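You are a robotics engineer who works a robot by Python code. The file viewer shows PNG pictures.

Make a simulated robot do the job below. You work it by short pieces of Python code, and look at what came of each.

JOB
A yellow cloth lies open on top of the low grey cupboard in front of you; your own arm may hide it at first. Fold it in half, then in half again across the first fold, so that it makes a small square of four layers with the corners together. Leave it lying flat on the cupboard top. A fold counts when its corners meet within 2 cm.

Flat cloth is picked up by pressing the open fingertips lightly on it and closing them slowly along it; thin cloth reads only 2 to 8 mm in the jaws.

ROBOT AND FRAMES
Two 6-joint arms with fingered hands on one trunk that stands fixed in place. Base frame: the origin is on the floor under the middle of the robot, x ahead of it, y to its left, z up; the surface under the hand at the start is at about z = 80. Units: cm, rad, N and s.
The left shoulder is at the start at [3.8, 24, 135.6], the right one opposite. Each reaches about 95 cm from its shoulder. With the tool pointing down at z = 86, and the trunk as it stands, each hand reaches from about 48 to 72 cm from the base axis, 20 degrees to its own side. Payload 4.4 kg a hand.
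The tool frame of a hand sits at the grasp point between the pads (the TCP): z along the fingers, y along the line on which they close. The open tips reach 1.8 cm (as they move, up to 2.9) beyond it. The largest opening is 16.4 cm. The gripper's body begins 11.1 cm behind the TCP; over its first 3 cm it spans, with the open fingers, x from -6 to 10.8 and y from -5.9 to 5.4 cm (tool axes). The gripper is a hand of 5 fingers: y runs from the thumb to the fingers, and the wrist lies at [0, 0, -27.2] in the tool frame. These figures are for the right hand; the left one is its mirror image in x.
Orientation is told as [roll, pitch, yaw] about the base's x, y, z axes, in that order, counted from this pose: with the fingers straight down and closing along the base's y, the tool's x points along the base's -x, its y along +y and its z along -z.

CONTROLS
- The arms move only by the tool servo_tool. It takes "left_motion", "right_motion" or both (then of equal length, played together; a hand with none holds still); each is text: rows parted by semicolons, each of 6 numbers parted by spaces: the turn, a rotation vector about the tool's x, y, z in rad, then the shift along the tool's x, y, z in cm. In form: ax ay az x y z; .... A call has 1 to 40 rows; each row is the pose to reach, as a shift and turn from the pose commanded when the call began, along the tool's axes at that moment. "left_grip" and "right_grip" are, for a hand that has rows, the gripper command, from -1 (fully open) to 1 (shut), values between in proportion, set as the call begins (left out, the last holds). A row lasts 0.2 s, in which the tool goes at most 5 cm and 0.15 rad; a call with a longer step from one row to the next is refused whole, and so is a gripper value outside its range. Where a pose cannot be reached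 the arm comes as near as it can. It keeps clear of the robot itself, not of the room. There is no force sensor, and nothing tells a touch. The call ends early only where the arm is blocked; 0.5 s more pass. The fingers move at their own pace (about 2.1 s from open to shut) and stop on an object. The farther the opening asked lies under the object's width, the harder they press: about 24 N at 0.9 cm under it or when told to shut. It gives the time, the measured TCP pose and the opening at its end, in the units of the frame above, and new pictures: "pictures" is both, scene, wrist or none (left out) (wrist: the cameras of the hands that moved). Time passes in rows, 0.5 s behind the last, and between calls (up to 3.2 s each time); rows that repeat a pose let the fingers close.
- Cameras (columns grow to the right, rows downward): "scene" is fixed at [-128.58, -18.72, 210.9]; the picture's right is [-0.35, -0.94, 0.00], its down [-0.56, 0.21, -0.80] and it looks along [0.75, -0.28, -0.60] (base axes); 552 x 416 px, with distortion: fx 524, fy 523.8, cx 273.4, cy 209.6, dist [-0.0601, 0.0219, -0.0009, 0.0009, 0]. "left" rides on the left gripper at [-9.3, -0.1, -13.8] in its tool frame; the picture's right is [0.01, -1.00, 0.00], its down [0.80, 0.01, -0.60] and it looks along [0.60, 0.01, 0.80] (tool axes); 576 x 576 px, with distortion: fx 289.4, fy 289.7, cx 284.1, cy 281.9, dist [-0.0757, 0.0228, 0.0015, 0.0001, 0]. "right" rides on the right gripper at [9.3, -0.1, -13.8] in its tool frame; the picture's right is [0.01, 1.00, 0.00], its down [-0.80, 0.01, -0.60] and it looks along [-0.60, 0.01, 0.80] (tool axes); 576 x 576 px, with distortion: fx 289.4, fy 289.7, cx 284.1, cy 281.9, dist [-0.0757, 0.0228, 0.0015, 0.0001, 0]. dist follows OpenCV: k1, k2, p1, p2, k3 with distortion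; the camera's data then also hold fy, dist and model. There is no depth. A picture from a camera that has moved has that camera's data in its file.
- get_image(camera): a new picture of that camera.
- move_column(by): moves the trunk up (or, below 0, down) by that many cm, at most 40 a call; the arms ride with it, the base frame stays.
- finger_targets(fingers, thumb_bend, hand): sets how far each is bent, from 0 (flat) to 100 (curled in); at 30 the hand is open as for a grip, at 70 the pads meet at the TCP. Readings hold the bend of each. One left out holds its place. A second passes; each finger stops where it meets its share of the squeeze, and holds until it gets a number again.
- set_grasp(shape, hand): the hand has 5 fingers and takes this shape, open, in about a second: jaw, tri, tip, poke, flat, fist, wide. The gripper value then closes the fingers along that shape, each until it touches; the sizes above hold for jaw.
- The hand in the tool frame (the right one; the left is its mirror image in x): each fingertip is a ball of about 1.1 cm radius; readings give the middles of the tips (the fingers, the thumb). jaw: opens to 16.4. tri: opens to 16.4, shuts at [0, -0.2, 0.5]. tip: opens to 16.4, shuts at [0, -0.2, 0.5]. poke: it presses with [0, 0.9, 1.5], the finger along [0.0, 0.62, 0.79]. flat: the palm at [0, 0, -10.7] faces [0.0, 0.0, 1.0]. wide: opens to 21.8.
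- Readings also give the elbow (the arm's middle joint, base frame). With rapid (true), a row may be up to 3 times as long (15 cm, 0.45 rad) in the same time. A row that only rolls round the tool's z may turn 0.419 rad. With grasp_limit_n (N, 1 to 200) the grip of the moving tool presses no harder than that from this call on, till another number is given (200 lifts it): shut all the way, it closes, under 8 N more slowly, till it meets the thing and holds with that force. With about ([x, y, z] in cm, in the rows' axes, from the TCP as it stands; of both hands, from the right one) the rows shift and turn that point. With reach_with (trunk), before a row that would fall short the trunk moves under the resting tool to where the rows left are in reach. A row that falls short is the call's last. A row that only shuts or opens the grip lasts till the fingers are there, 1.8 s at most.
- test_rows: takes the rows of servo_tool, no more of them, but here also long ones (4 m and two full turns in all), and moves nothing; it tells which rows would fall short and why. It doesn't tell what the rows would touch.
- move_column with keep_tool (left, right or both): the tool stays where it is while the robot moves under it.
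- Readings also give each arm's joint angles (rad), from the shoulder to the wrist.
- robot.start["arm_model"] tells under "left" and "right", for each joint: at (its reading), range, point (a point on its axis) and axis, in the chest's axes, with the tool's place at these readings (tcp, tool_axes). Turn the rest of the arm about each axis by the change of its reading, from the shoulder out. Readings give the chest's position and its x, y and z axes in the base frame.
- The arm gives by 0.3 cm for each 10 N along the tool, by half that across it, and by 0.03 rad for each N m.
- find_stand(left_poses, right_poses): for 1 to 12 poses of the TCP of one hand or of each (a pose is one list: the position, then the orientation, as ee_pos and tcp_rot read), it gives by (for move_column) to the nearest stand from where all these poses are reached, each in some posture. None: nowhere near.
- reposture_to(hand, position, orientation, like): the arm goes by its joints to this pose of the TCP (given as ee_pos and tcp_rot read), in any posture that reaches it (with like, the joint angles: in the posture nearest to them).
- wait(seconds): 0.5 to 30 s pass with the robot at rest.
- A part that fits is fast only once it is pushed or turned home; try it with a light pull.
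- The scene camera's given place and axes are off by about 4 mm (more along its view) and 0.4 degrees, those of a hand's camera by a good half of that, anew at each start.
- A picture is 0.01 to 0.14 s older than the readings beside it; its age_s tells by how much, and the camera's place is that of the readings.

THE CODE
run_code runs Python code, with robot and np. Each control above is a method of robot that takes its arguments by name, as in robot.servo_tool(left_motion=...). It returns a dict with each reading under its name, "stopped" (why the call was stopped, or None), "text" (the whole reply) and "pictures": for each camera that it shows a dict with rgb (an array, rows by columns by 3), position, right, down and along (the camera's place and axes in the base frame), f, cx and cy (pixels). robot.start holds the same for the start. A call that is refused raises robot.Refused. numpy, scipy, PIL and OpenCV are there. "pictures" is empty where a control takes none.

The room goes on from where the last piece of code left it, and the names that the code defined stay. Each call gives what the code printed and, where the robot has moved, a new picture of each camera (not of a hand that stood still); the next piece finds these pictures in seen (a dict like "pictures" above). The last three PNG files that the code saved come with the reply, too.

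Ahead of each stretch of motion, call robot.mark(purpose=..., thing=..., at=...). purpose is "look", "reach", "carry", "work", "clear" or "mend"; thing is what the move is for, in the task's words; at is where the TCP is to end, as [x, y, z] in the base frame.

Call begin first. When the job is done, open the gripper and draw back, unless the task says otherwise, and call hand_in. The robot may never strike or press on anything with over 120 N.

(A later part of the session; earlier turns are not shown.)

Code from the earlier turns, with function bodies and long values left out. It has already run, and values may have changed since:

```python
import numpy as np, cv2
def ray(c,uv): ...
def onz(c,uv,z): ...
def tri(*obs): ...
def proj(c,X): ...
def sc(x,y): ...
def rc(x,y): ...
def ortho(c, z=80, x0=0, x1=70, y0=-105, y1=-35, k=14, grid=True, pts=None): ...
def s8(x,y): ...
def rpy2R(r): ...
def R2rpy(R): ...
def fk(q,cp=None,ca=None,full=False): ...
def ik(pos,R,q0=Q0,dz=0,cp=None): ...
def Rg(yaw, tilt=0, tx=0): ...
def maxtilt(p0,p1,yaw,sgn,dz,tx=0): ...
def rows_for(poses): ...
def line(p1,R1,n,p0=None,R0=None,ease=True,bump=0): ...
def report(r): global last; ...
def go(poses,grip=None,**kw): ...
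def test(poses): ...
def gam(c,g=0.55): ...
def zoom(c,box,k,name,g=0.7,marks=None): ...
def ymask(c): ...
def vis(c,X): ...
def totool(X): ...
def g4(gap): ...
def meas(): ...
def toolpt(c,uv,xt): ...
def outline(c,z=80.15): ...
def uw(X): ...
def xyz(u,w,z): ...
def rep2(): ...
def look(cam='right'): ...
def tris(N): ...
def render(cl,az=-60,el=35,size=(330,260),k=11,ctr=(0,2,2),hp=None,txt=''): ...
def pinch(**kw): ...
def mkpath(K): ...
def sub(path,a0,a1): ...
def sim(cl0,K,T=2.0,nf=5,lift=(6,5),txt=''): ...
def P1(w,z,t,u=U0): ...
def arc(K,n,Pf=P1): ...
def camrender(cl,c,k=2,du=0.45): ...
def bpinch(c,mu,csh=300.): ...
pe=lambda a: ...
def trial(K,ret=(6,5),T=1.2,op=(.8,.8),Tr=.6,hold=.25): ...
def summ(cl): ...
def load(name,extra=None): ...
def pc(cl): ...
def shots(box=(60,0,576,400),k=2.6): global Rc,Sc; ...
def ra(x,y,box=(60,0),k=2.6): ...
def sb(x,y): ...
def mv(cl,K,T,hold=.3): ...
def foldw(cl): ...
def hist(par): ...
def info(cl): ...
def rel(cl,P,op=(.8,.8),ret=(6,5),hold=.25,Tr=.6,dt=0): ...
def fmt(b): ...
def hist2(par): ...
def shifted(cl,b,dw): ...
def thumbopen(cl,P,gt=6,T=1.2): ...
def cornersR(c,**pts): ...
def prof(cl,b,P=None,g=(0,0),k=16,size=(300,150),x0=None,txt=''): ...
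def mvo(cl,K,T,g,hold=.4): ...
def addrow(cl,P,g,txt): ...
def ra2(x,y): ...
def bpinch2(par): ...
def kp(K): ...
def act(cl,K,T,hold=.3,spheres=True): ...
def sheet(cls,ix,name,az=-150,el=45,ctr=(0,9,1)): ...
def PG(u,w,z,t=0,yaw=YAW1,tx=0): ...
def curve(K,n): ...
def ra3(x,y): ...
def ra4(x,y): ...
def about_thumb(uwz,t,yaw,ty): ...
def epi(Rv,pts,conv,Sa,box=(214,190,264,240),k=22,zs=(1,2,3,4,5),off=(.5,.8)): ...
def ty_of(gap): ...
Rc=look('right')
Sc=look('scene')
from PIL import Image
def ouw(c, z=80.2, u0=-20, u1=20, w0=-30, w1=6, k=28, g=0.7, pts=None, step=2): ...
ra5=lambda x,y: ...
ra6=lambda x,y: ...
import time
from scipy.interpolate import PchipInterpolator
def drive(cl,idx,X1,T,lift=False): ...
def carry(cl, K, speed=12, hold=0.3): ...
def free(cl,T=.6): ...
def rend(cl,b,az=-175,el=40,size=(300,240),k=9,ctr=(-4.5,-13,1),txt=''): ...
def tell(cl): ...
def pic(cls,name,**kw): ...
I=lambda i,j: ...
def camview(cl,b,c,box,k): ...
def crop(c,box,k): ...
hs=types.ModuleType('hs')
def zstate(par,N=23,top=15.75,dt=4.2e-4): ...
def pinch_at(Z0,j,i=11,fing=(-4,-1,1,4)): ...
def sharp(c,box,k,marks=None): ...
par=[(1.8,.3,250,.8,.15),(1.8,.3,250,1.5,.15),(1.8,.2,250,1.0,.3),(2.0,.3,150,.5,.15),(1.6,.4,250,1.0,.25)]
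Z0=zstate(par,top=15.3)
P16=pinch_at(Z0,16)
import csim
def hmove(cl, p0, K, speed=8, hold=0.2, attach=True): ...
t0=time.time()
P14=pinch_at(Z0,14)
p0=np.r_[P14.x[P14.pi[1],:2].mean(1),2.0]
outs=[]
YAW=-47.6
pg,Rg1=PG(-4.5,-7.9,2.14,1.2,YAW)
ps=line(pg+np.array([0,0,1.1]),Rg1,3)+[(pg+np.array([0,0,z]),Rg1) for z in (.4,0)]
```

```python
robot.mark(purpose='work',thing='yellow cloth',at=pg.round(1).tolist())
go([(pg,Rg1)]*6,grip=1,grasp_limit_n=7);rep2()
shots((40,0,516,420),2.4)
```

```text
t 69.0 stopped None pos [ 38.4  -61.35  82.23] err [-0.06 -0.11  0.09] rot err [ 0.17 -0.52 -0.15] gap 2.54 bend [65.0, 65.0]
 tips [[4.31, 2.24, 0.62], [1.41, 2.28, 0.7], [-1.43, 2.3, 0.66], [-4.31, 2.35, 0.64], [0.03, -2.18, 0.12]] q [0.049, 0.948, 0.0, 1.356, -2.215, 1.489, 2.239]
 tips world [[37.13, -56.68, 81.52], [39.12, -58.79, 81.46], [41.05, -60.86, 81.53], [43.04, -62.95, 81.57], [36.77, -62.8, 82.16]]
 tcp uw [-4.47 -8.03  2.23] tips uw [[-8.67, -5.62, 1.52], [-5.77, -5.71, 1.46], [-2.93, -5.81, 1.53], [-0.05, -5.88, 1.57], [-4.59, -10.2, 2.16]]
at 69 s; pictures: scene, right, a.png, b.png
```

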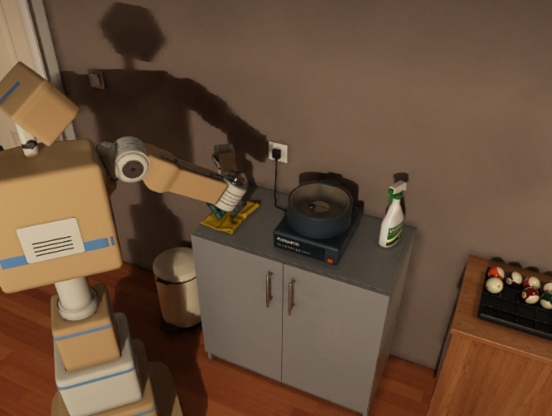

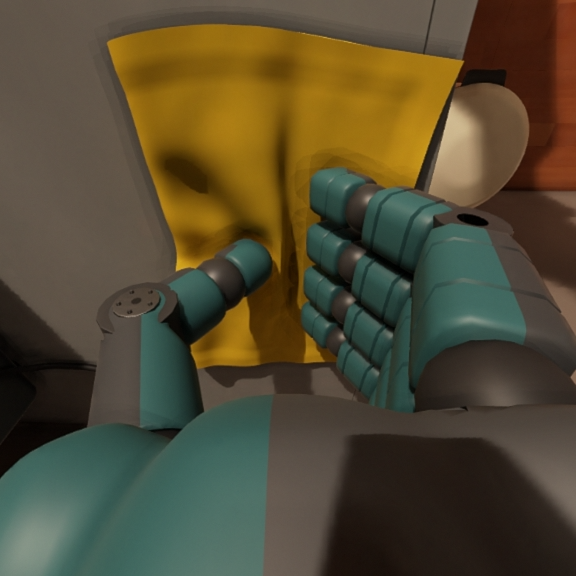

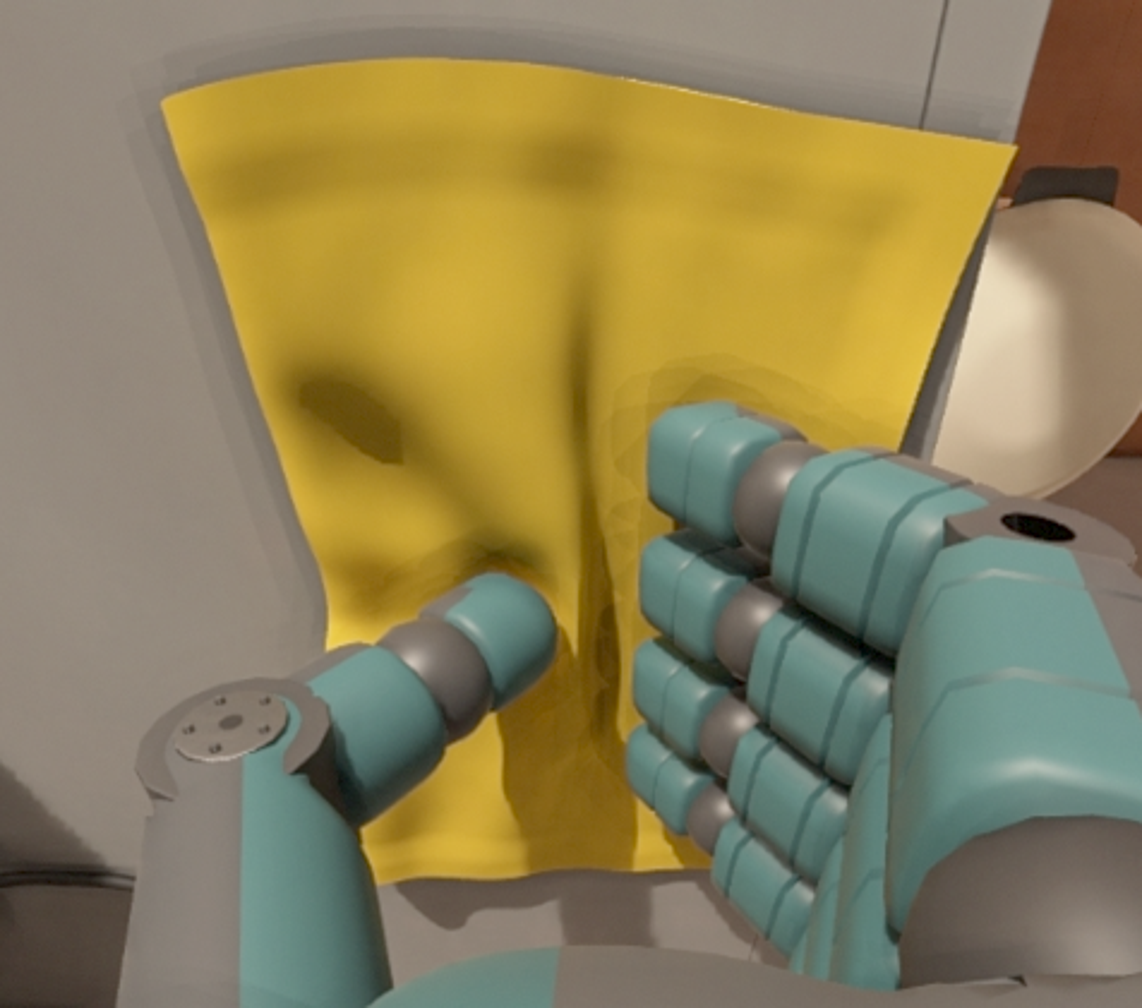

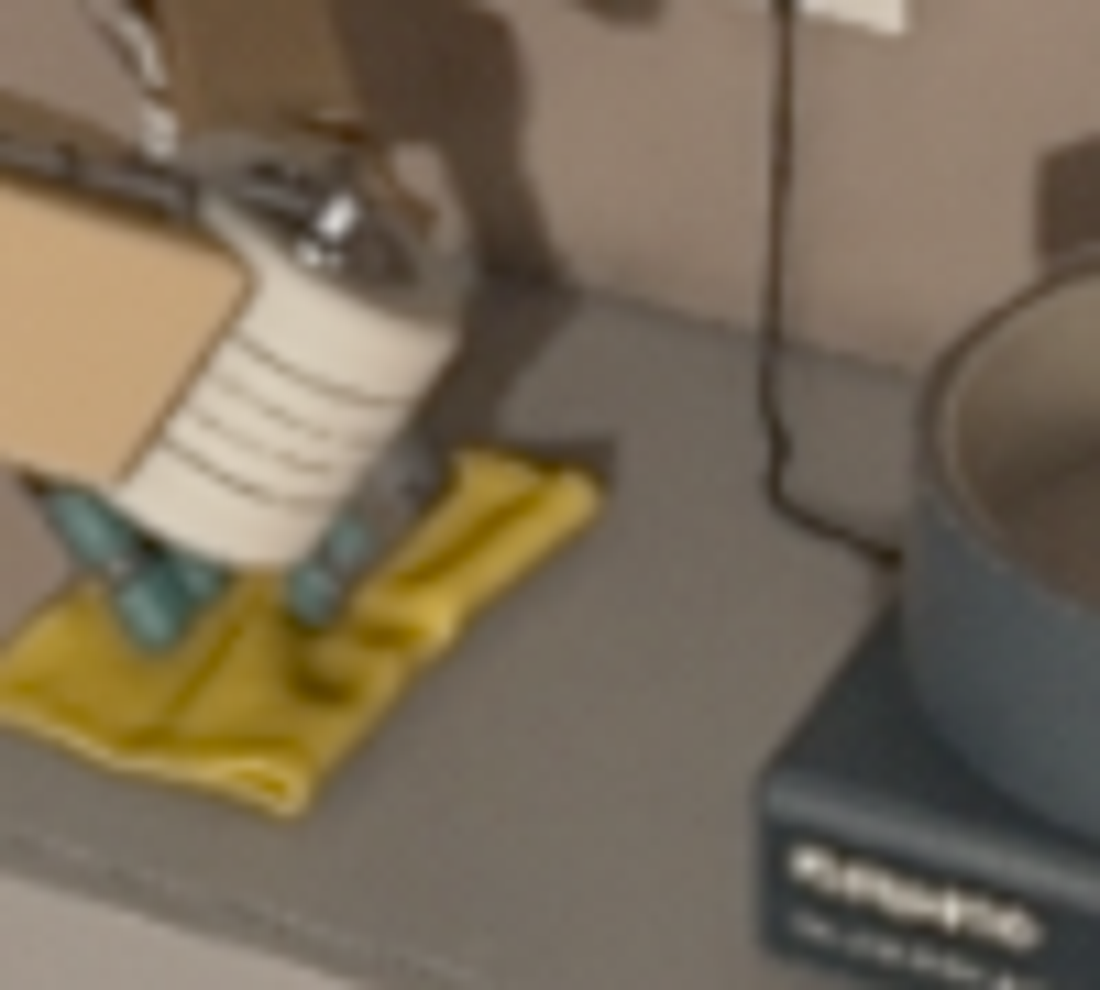

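```python
r=look('right');print({k:v for k,v in r.items() if k not in('pictures','text')})
shots((40,0,516,420),2.4)
```

```text
{'stopped': None, 'taken': ''}
at 69 s; pictures: a.png, b.png
```

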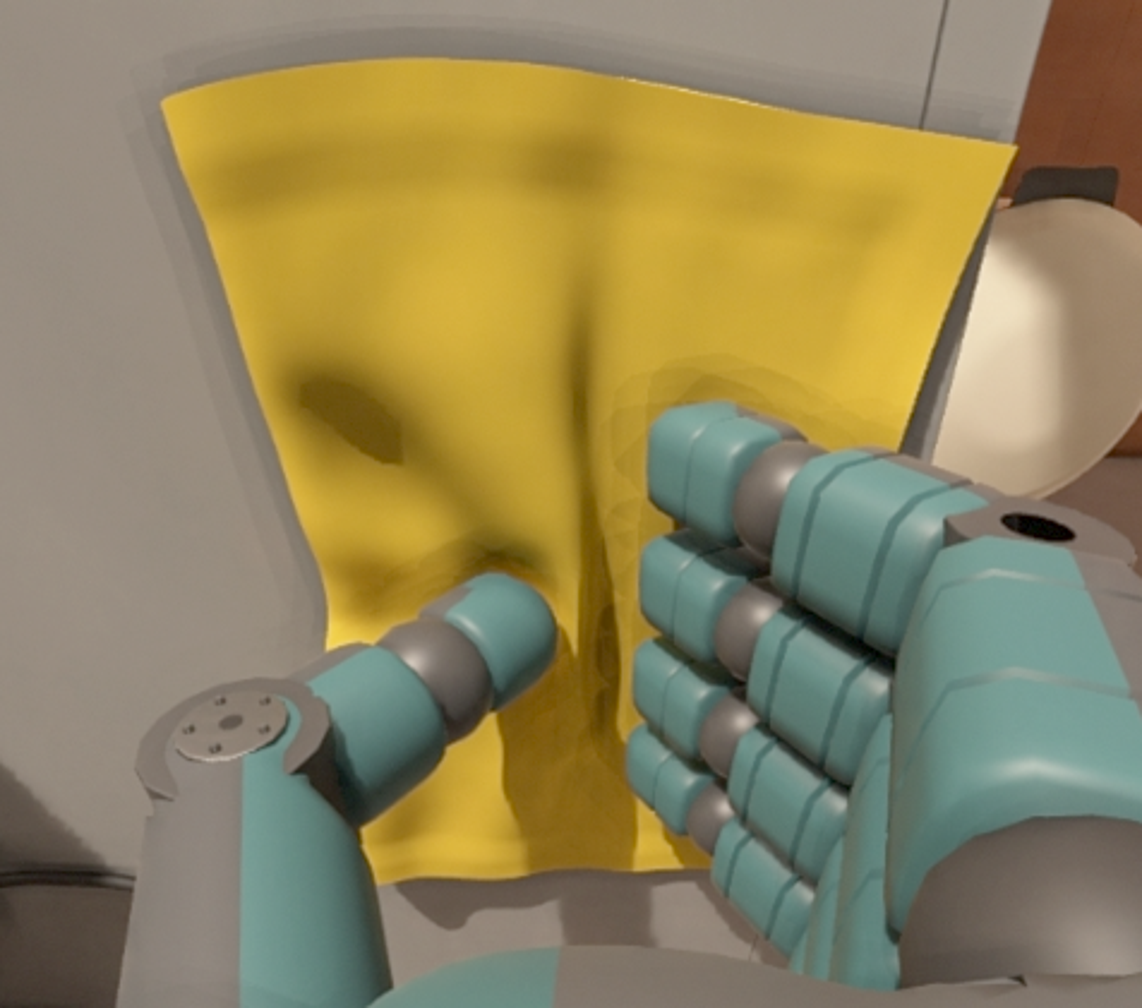

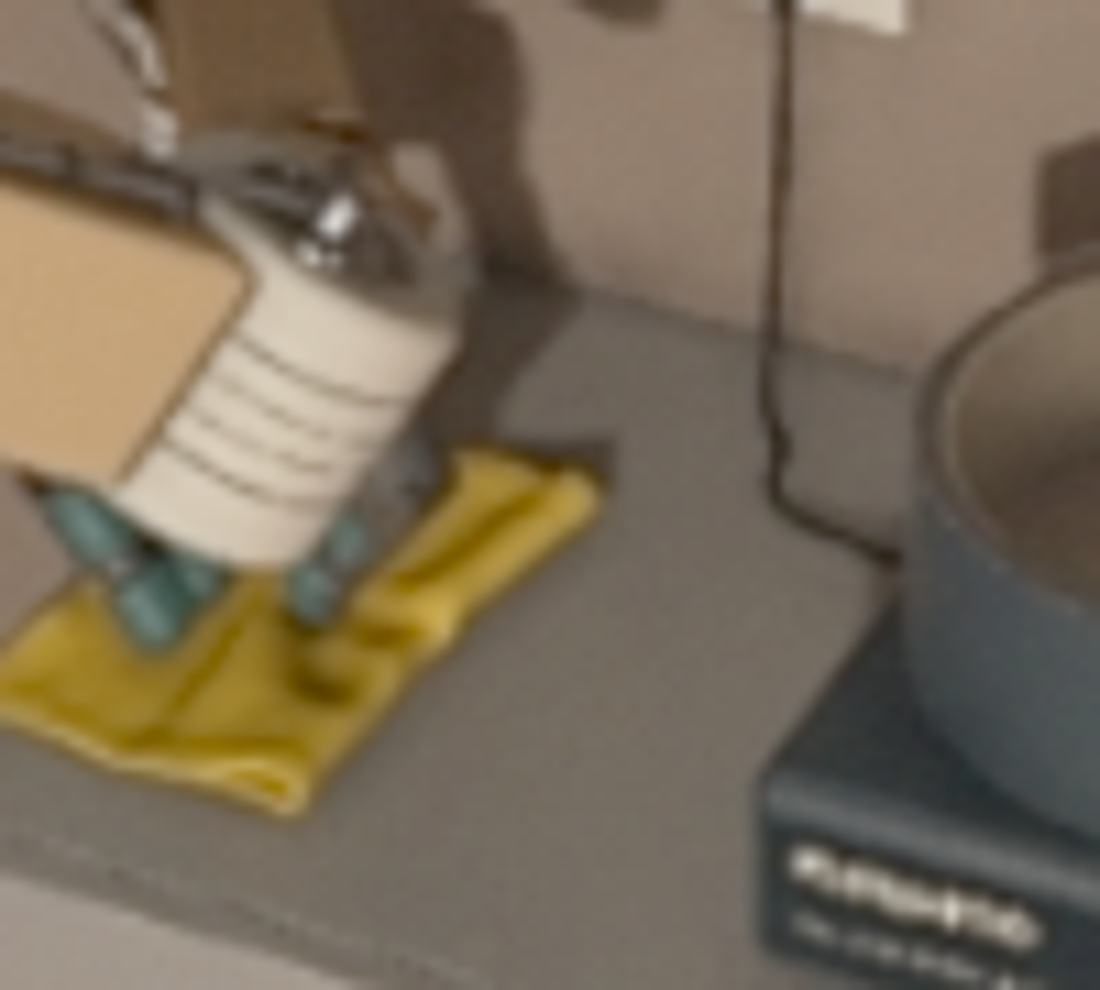

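```python
go([(pg,Rg1)]*4,grip=1,grasp_limit_n=10);rep2()
shots((40,0,516,420),2.4)
```

```text
t 70.3 stopped None pos [ 38.4  -61.33  82.08] err [-0.06 -0.09 -0.06] rot err [ 0.06 -0.4  -0.15] gap 1.88 bend [67.0, 67.0]
 tips [[4.28, 1.93, 0.45], [1.37, 1.92, 0.61], [-1.37, 1.87, 0.49], [-4.3, 1.92, 0.5], [0.03, -1.68, -0.02]] q [0.047, 0.948, 0.0, 1.356, -2.213, 1.487, 2.239]
 tips world [[36.92, -56.88, 81.56], [38.88, -59.04, 81.42], [40.7, -61.08, 81.56], [42.72, -63.21, 81.57], [37.14, -62.44, 82.14]]
 tcp uw [-4.48 -8.01  2.08] tips uw [[-8.67, -5.91, 1.56], [-5.76, -6.05, 1.42], [-3.03, -6.21, 1.56], [-0.1, -6.29, 1.57], [-4.58, -9.69, 2.14]]
at 70 s; pictures: scene, right, a.png, b.png
```

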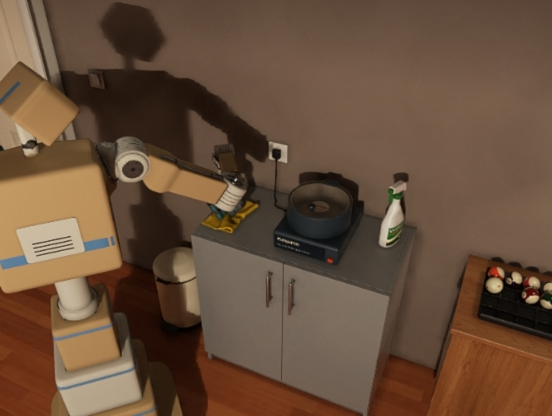

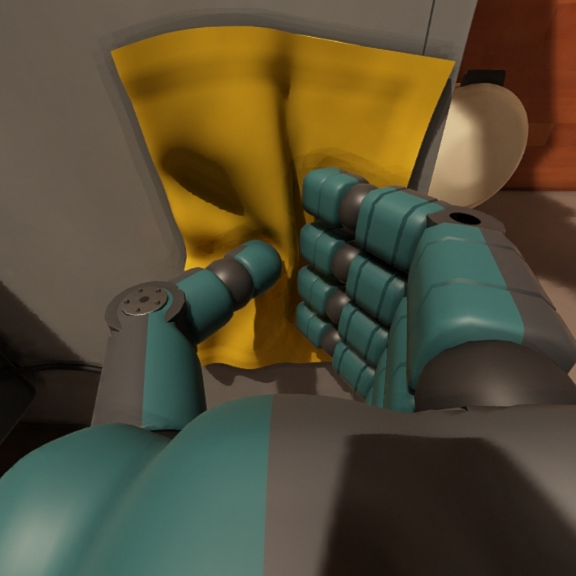

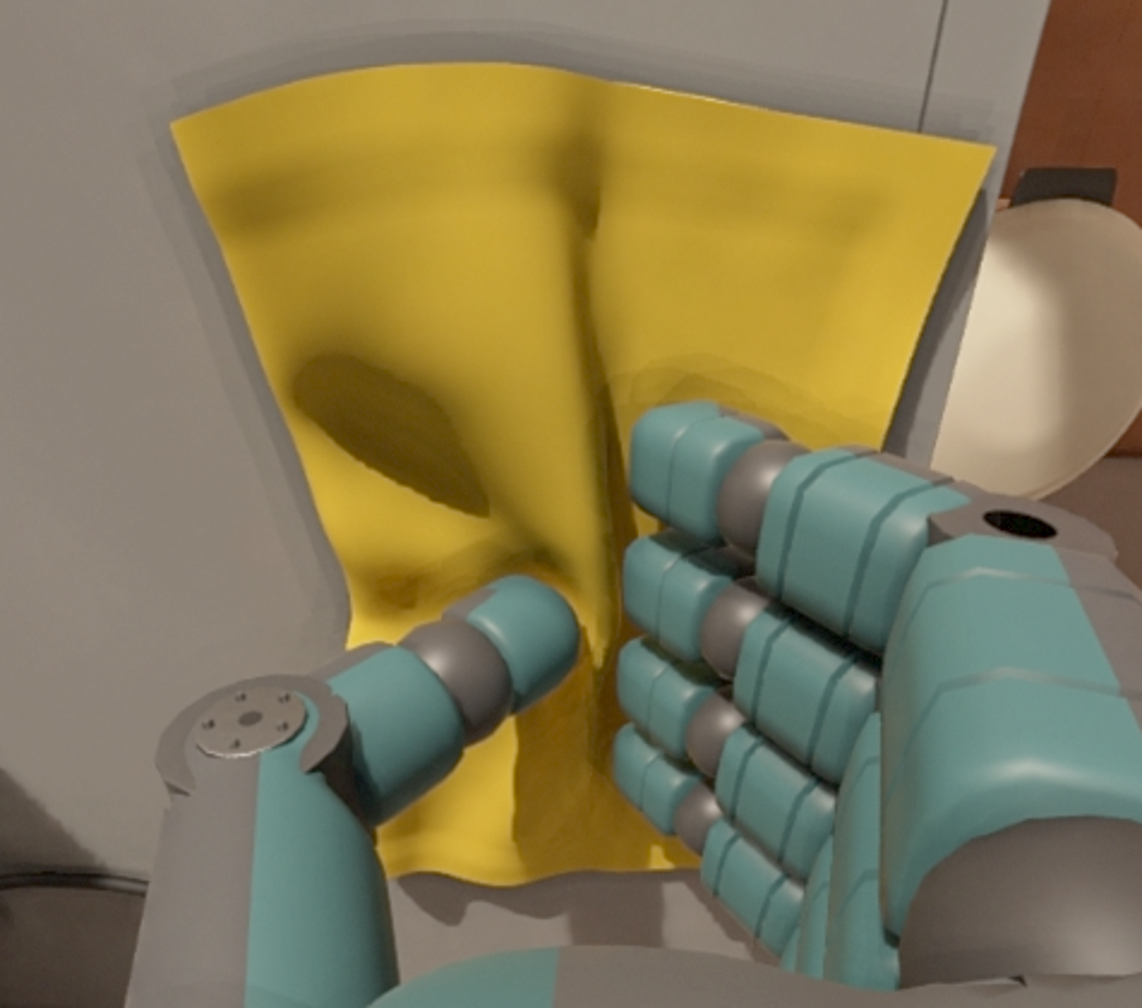

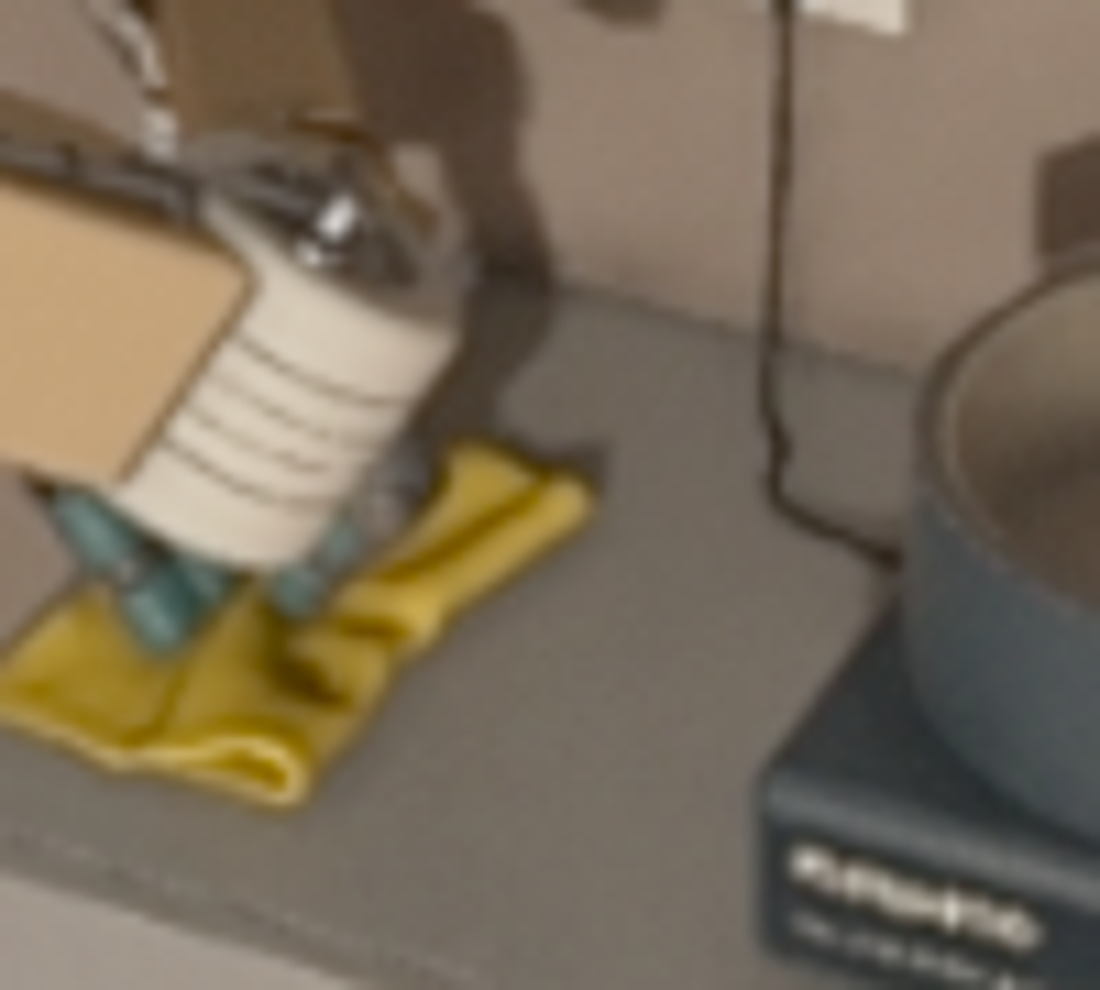

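```python
go([(pg,Rg1)]*5,grip=1,grasp_limit_n=14);rep2()
shots((40,0,516,420),2.4)
```

```text
t 71.5 stopped None pos [ 38.41 -61.32  82.06] err [-0.05 -0.08 -0.08] rot err [ 0.06 -0.4  -0.15] gap 1.06 bend [69.0, 69.0]
 tips [[4.28, 1.38, 0.52], [1.45, 1.45, 0.48], [-1.45, 1.44, 0.59], [-4.37, 1.4, 0.55], [0.03, -1.09, -0.13]] q [0.047, 0.948, 0.0, 1.356, -2.211, 1.487, 2.239]
 tips world [[36.53, -57.24, 81.48], [38.49, -59.28, 81.54], [40.44, -61.43, 81.45], [42.39, -63.6, 81.51], [37.59, -62.03, 82.21]]
 tcp uw [-4.48 -8.    2.06] tips uw [[-8.69, -6.45, 1.48], [-5.86, -6.5, 1.54], [-2.97, -6.63, 1.45], [-0.05, -6.8, 1.51], [-4.56, -9.08, 2.21]]
at 71 s; pictures: scene, right, a.png, b.png
```

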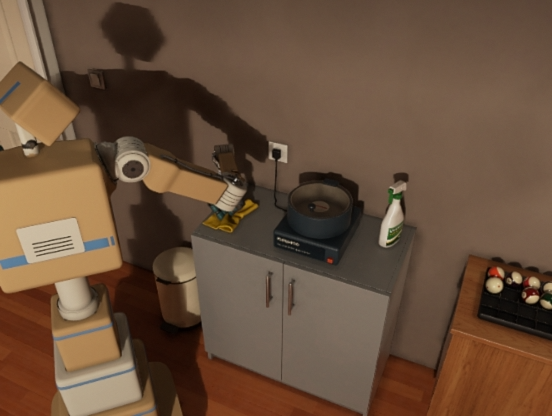

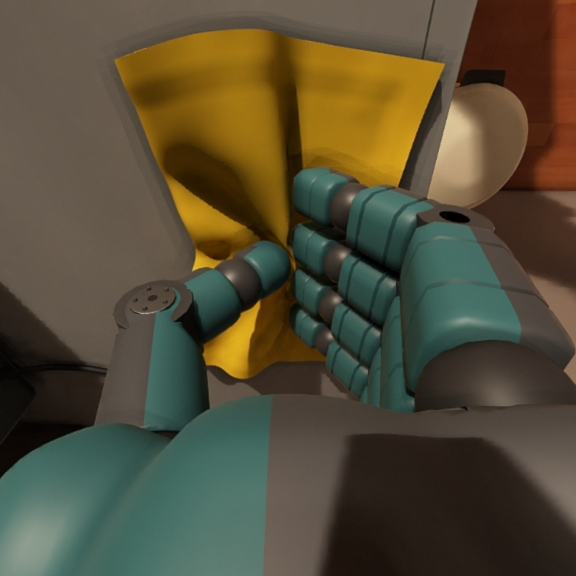

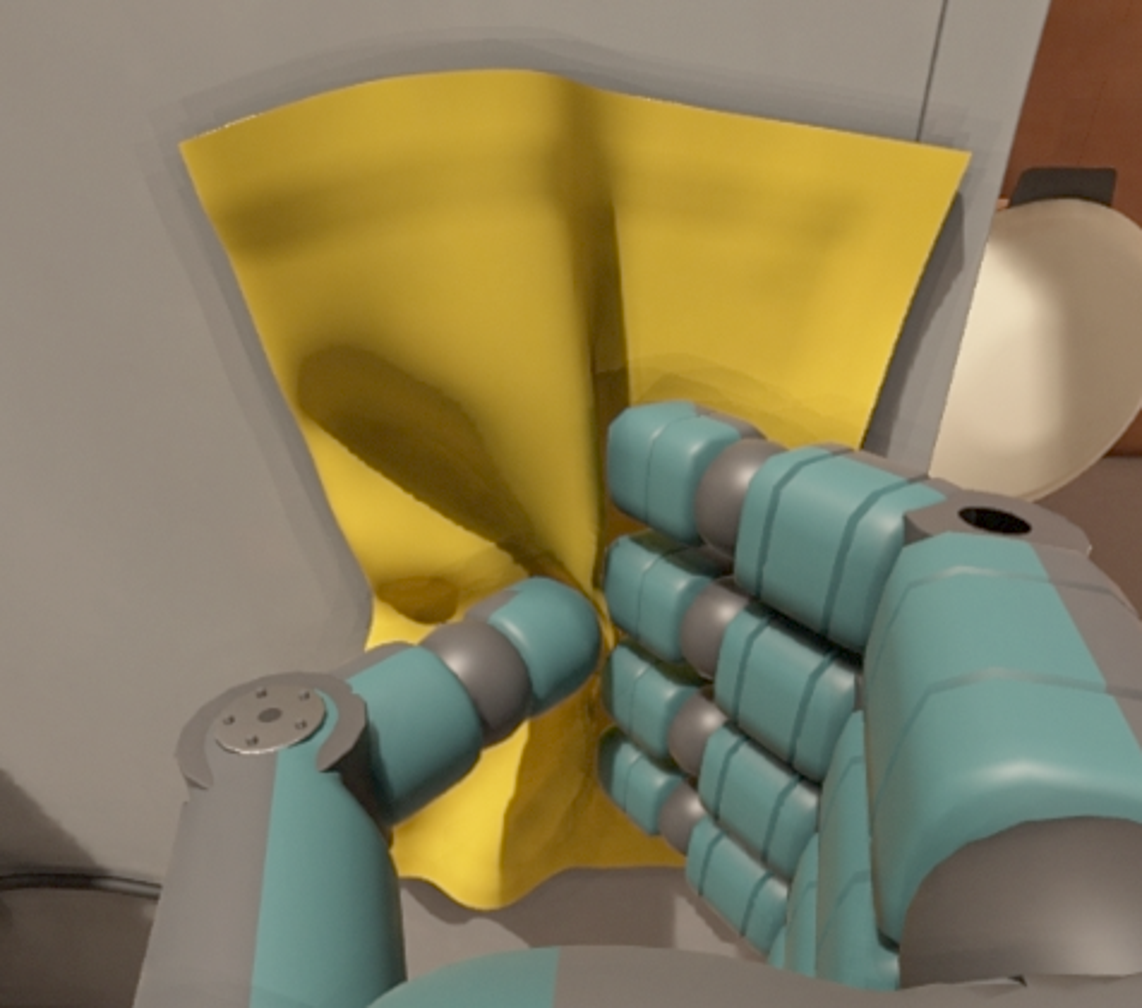

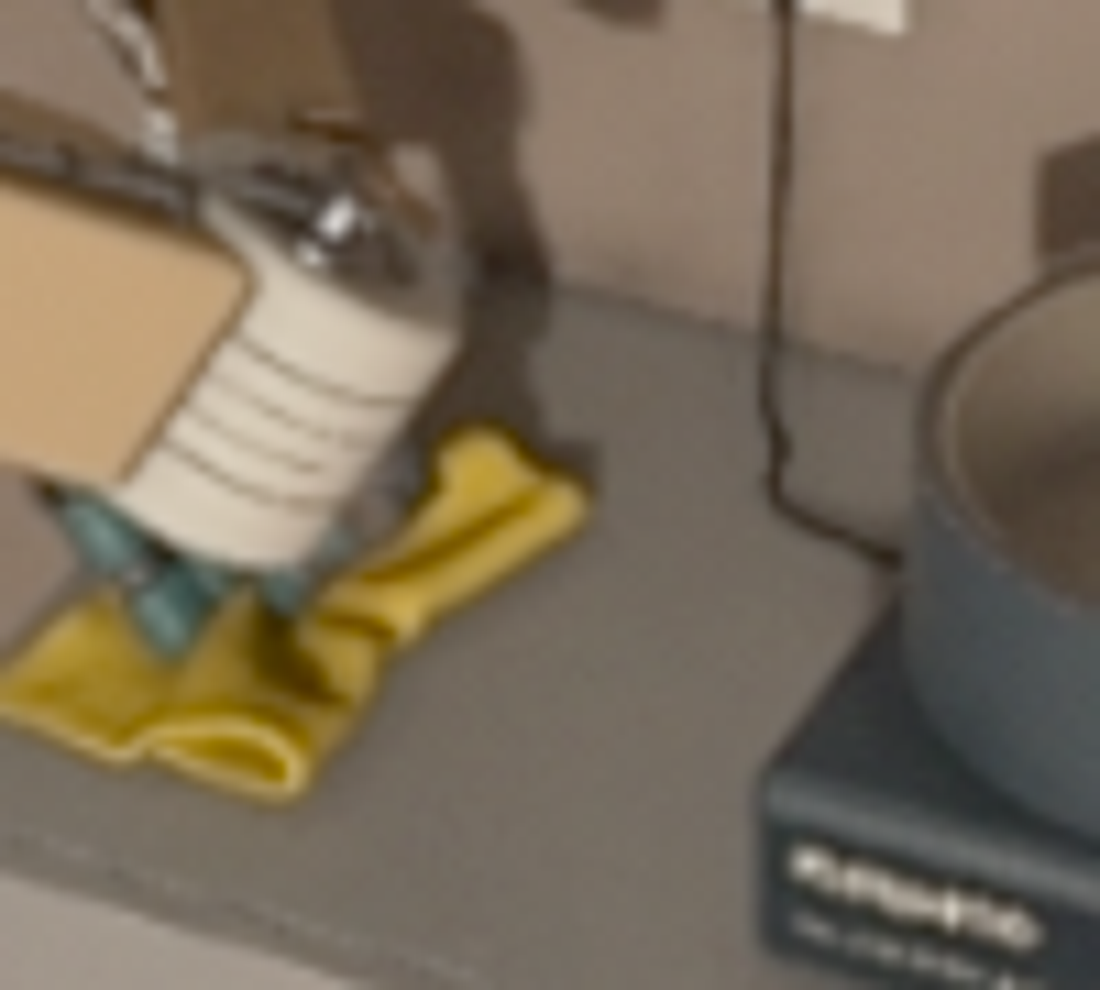

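```python
R71=Rc;S71=Sc
K=[(-4.5,-7.9,2.14,1.2,YAW),(-4.5,-8.2,3.2,1,YAW),(-4.6,-9.6,3.7,1,YAW),(-4.7,-11.4,3.7,1,YAW)]
ps=[(pg,Rg1)]+curve(K,7)
robot.mark(purpose='work',thing='yellow cloth',at=ps[-1][0].round(1).tolist())
go(ps);rep2()
shots((40,0,516,420),2.4)
Image.fromarray(np.hstack([ouw(c,80.5,u0=-18,u1=10,w0=-24,w1=2,k=26) for c in (R71,Rc)])).save('c.png')
```

```text
t 73.4 stopped None pos [ 35.88 -63.83  83.47] err [ 0.03 -0.26 -0.23] rot err [ 0.26 -0.4  -0.15] gap 0.87 bend [69.0, 76.0]
 tips [[4.34, 1.27, 0.51], [1.33, 1.21, 0.49], [-1.43, 1.32, 0.55], [-4.38, 1.23, 0.49], [0.01, -1.11, 0.08]] q [-0.033, 1.04, 0.0, 1.382, -2.11, 1.442, 2.227]
 tips world [[33.87, -59.78, 82.9], [35.87, -62.04, 82.94], [37.81, -64.0, 82.9], [39.74, -66.23, 82.98], [35.05, -64.57, 83.41]]
 tcp uw [ -4.49 -11.56   3.47] tips uw [[-8.77, -10.12, 2.9], [-5.77, -10.31, 2.94], [-3.01, -10.32, 2.9], [-0.06, -10.53, 2.98], [-4.55, -12.67, 3.41]]
at 74 s; pictures: scene, right, a.png, b.png, c.png
```

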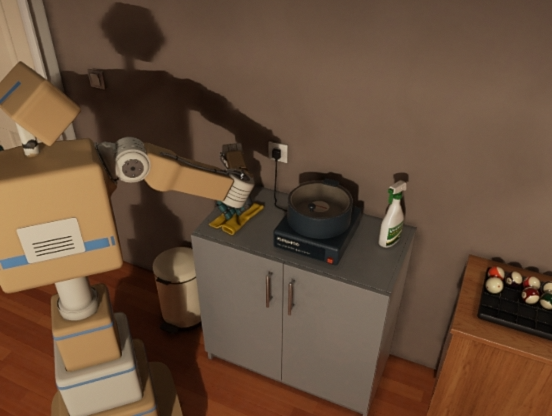

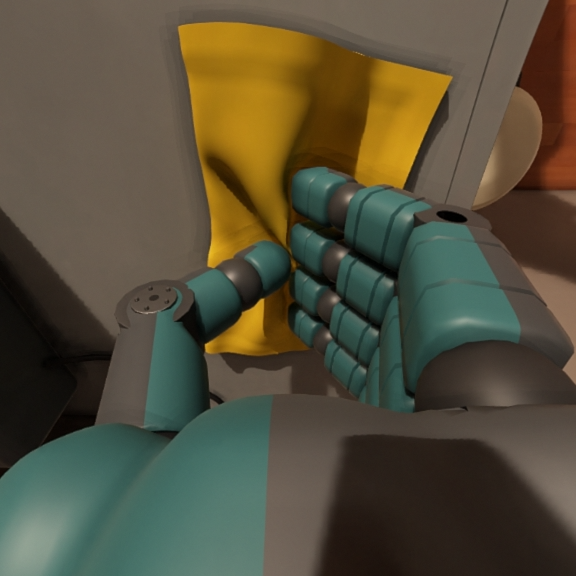

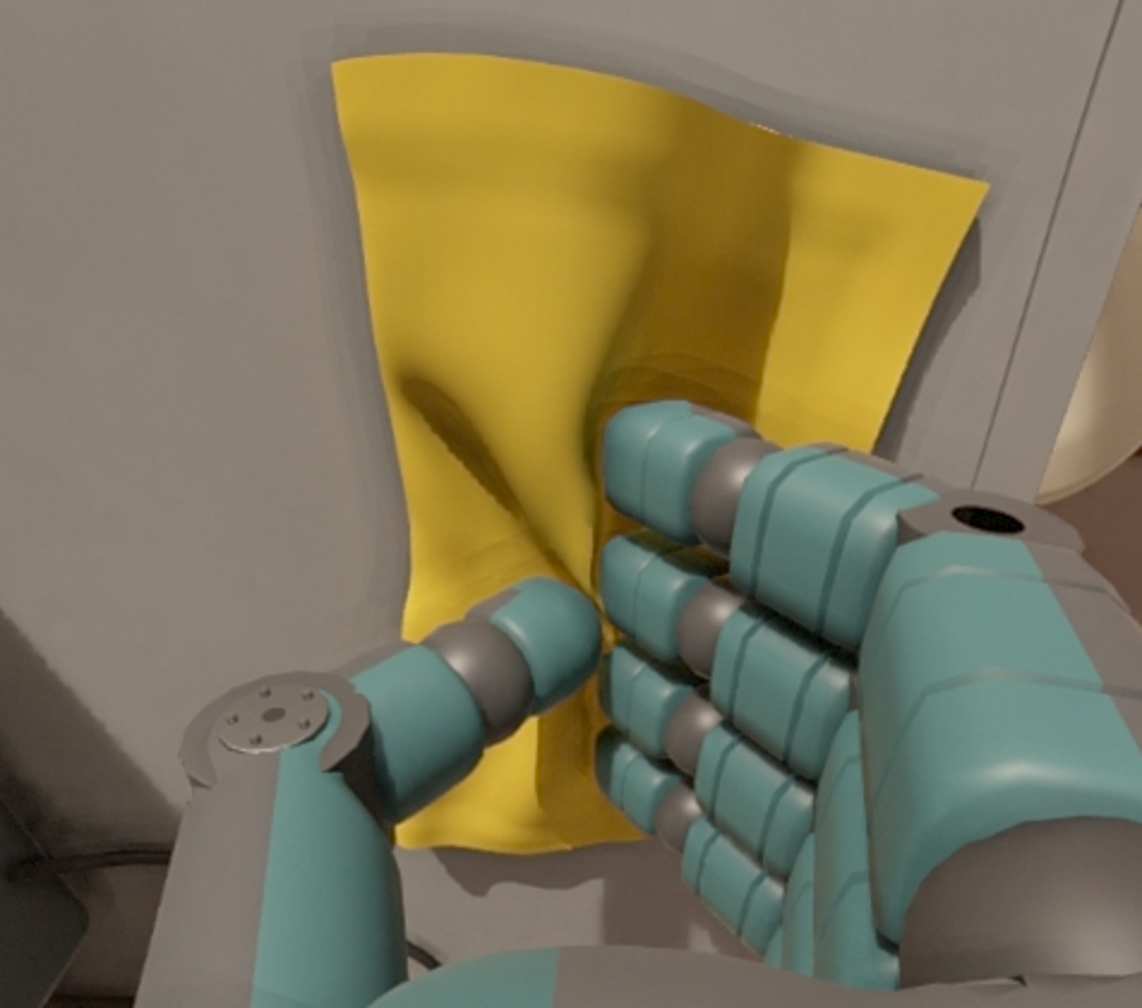

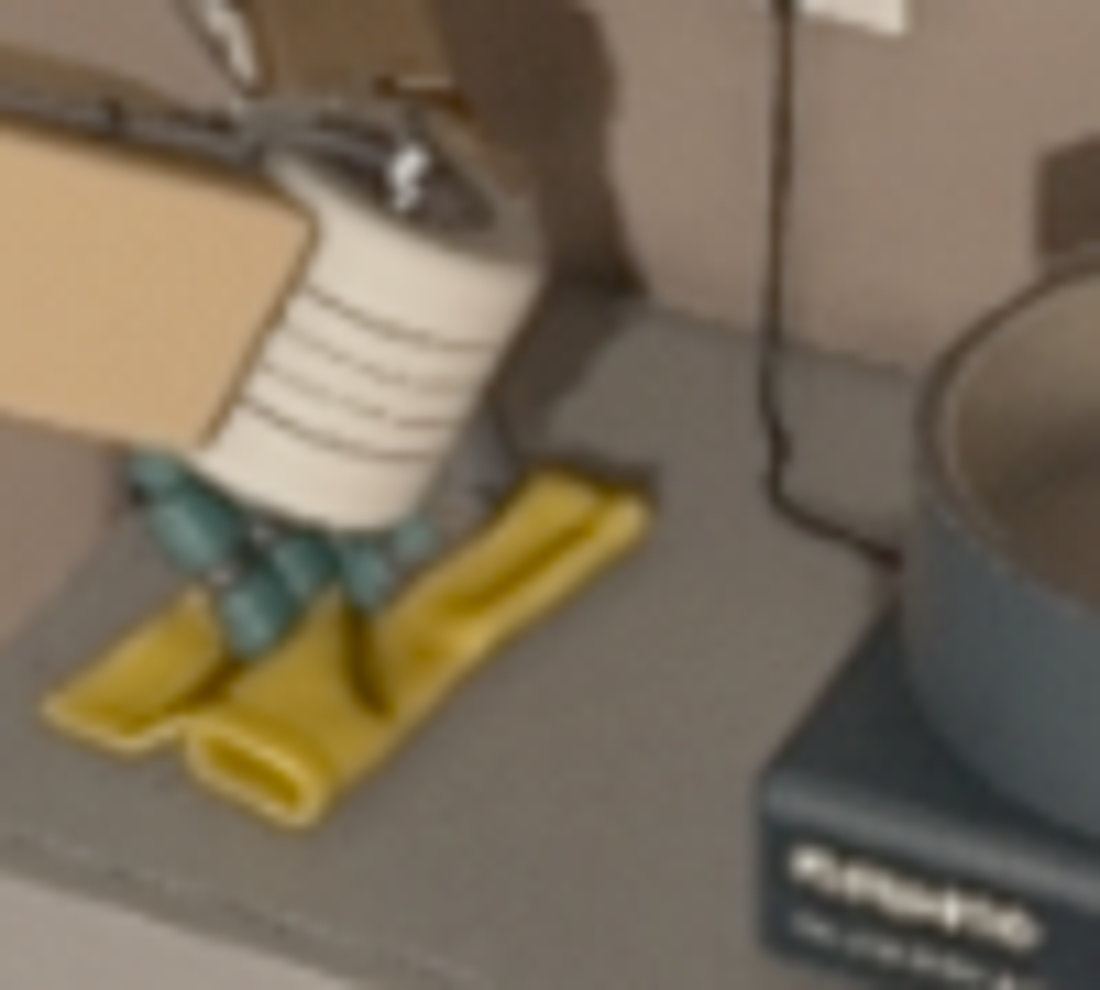

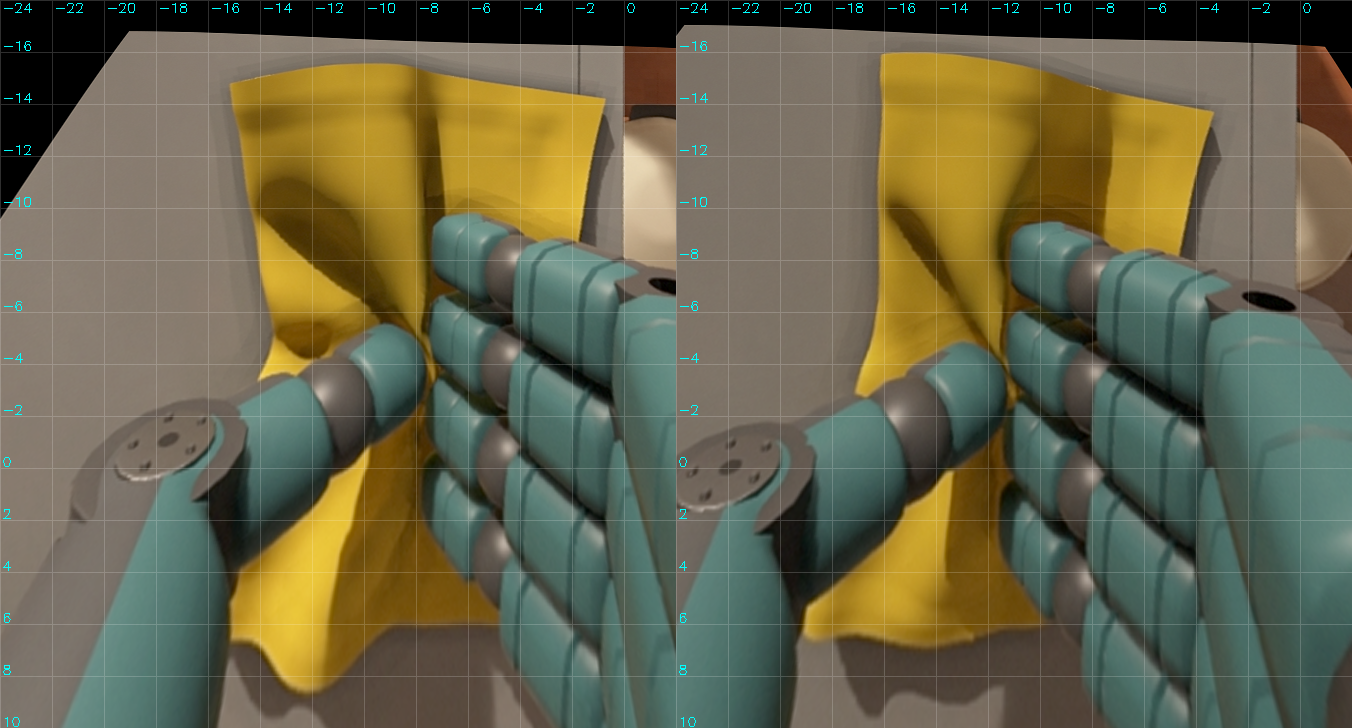

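```python
R73=Rc;S73=Sc
def avg_scene(n=6):
    cs=[look('scene')['pictures']['scene'] for _ in range(n)];c=dict(cs[0]);c['rgb']=np.mean([q['rgb'] for q in cs],0).round().astype(np.uint8);return c
mk=[((-16,w,0),str(w)) for w in range(-18,1,2)]
Image.fromarray(np.vstack([sharp(S71,(200,212,245,240),24,mk),sharp(S73,(200,212,245,240),24,mk)])).save('b.png')
zoom(R73,(180,300,360,400),6,'a.png',.5)
zoom(R73,(280,10,460,130),6,'c.png',.5)
```

```text
at 74 s; pictures: b.png, a.png, c.png
```

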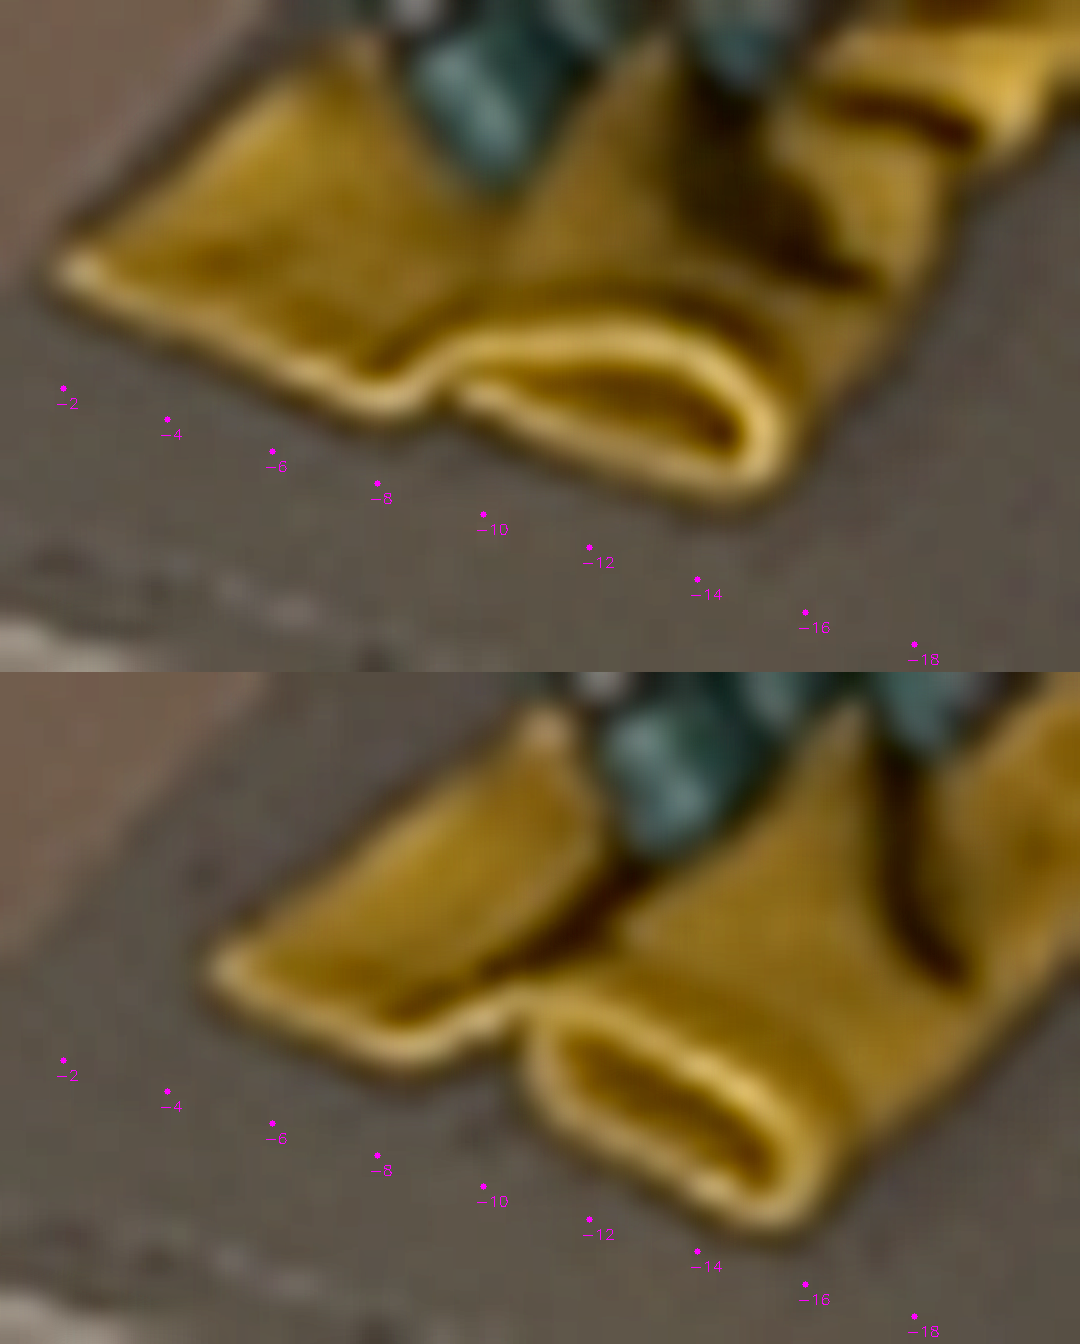

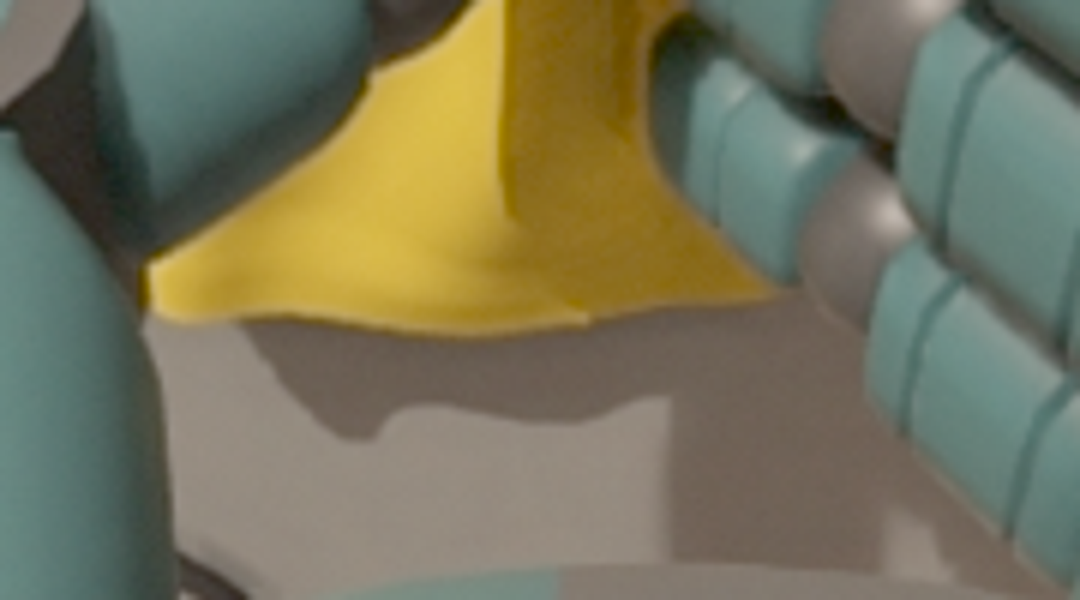

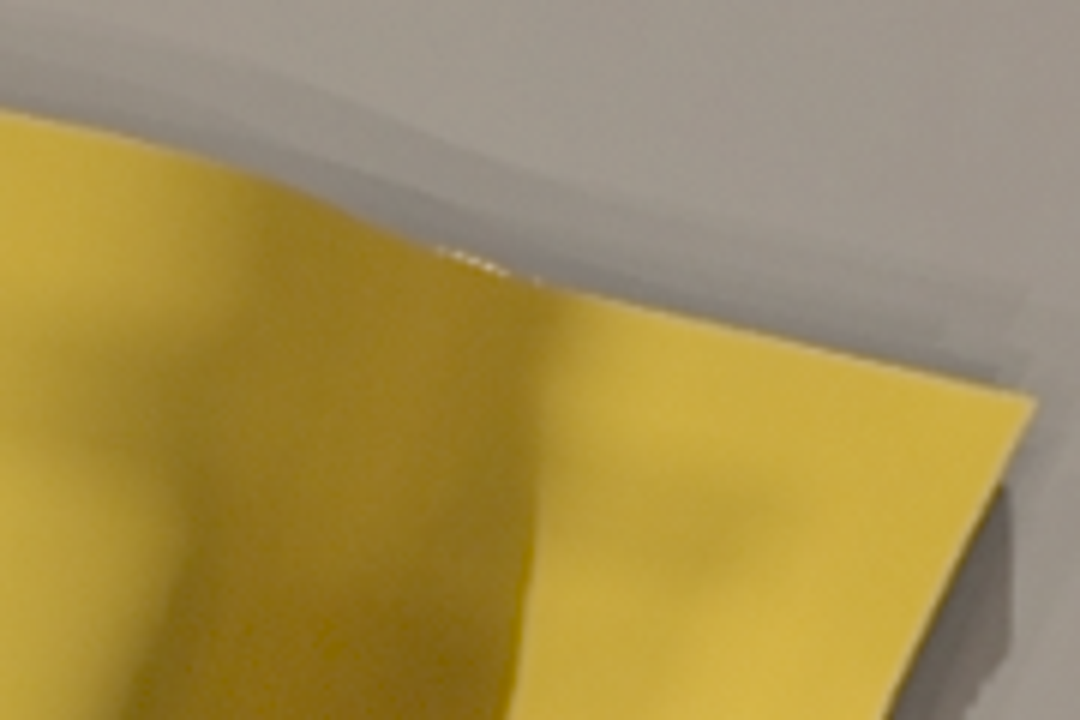

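```python
K=[(-4.7,-11.4,3.7,1,YAW),(-4.7,-10.8,5.2,1,YAW),(-4.7,-10.5,6.9,0,YAW)]
ps=curve(K,4)
robot.mark(purpose='mend',thing='yellow cloth',at=ps[-1][0].round(1).tolist())
go(ps);rep2()
shots((40,0,516,420),2.4)
Image.fromarray(sharp(Sc,(200,195,265,240),17,mk)).save('c.png')
```

```text
t 74.6 stopped None pos [ 36.43 -63.17  86.62] err [-0.05 -0.24 -0.28] rot err [ 0.17 -0.34 -0.22] gap 0.87 bend [69.0, 76.0]
 tips [[4.34, 1.27, 0.51], [1.33, 1.21, 0.49], [-1.43, 1.32, 0.55], [-4.38, 1.23, 0.49], [0.01, -1.11, 0.08]] q [-0.047, 1.108, 0.0, 1.452, -2.035, 1.459, 2.278]
 tips world [[34.43, -59.12, 86.08], [36.42, -61.38, 86.12], [38.37, -63.33, 86.07], [40.3, -65.56, 86.15], [35.61, -63.91, 86.54]]
 tcp uw [ -4.57 -10.71   6.62] tips uw [[-8.85, -9.26, 6.08], [-5.85, -9.44, 6.12], [-3.09, -9.45, 6.07], [-0.14, -9.66, 6.15], [-4.63, -11.81, 6.54]]
at 75 s; pictures: scene, right, a.png, b.png, c.png
```

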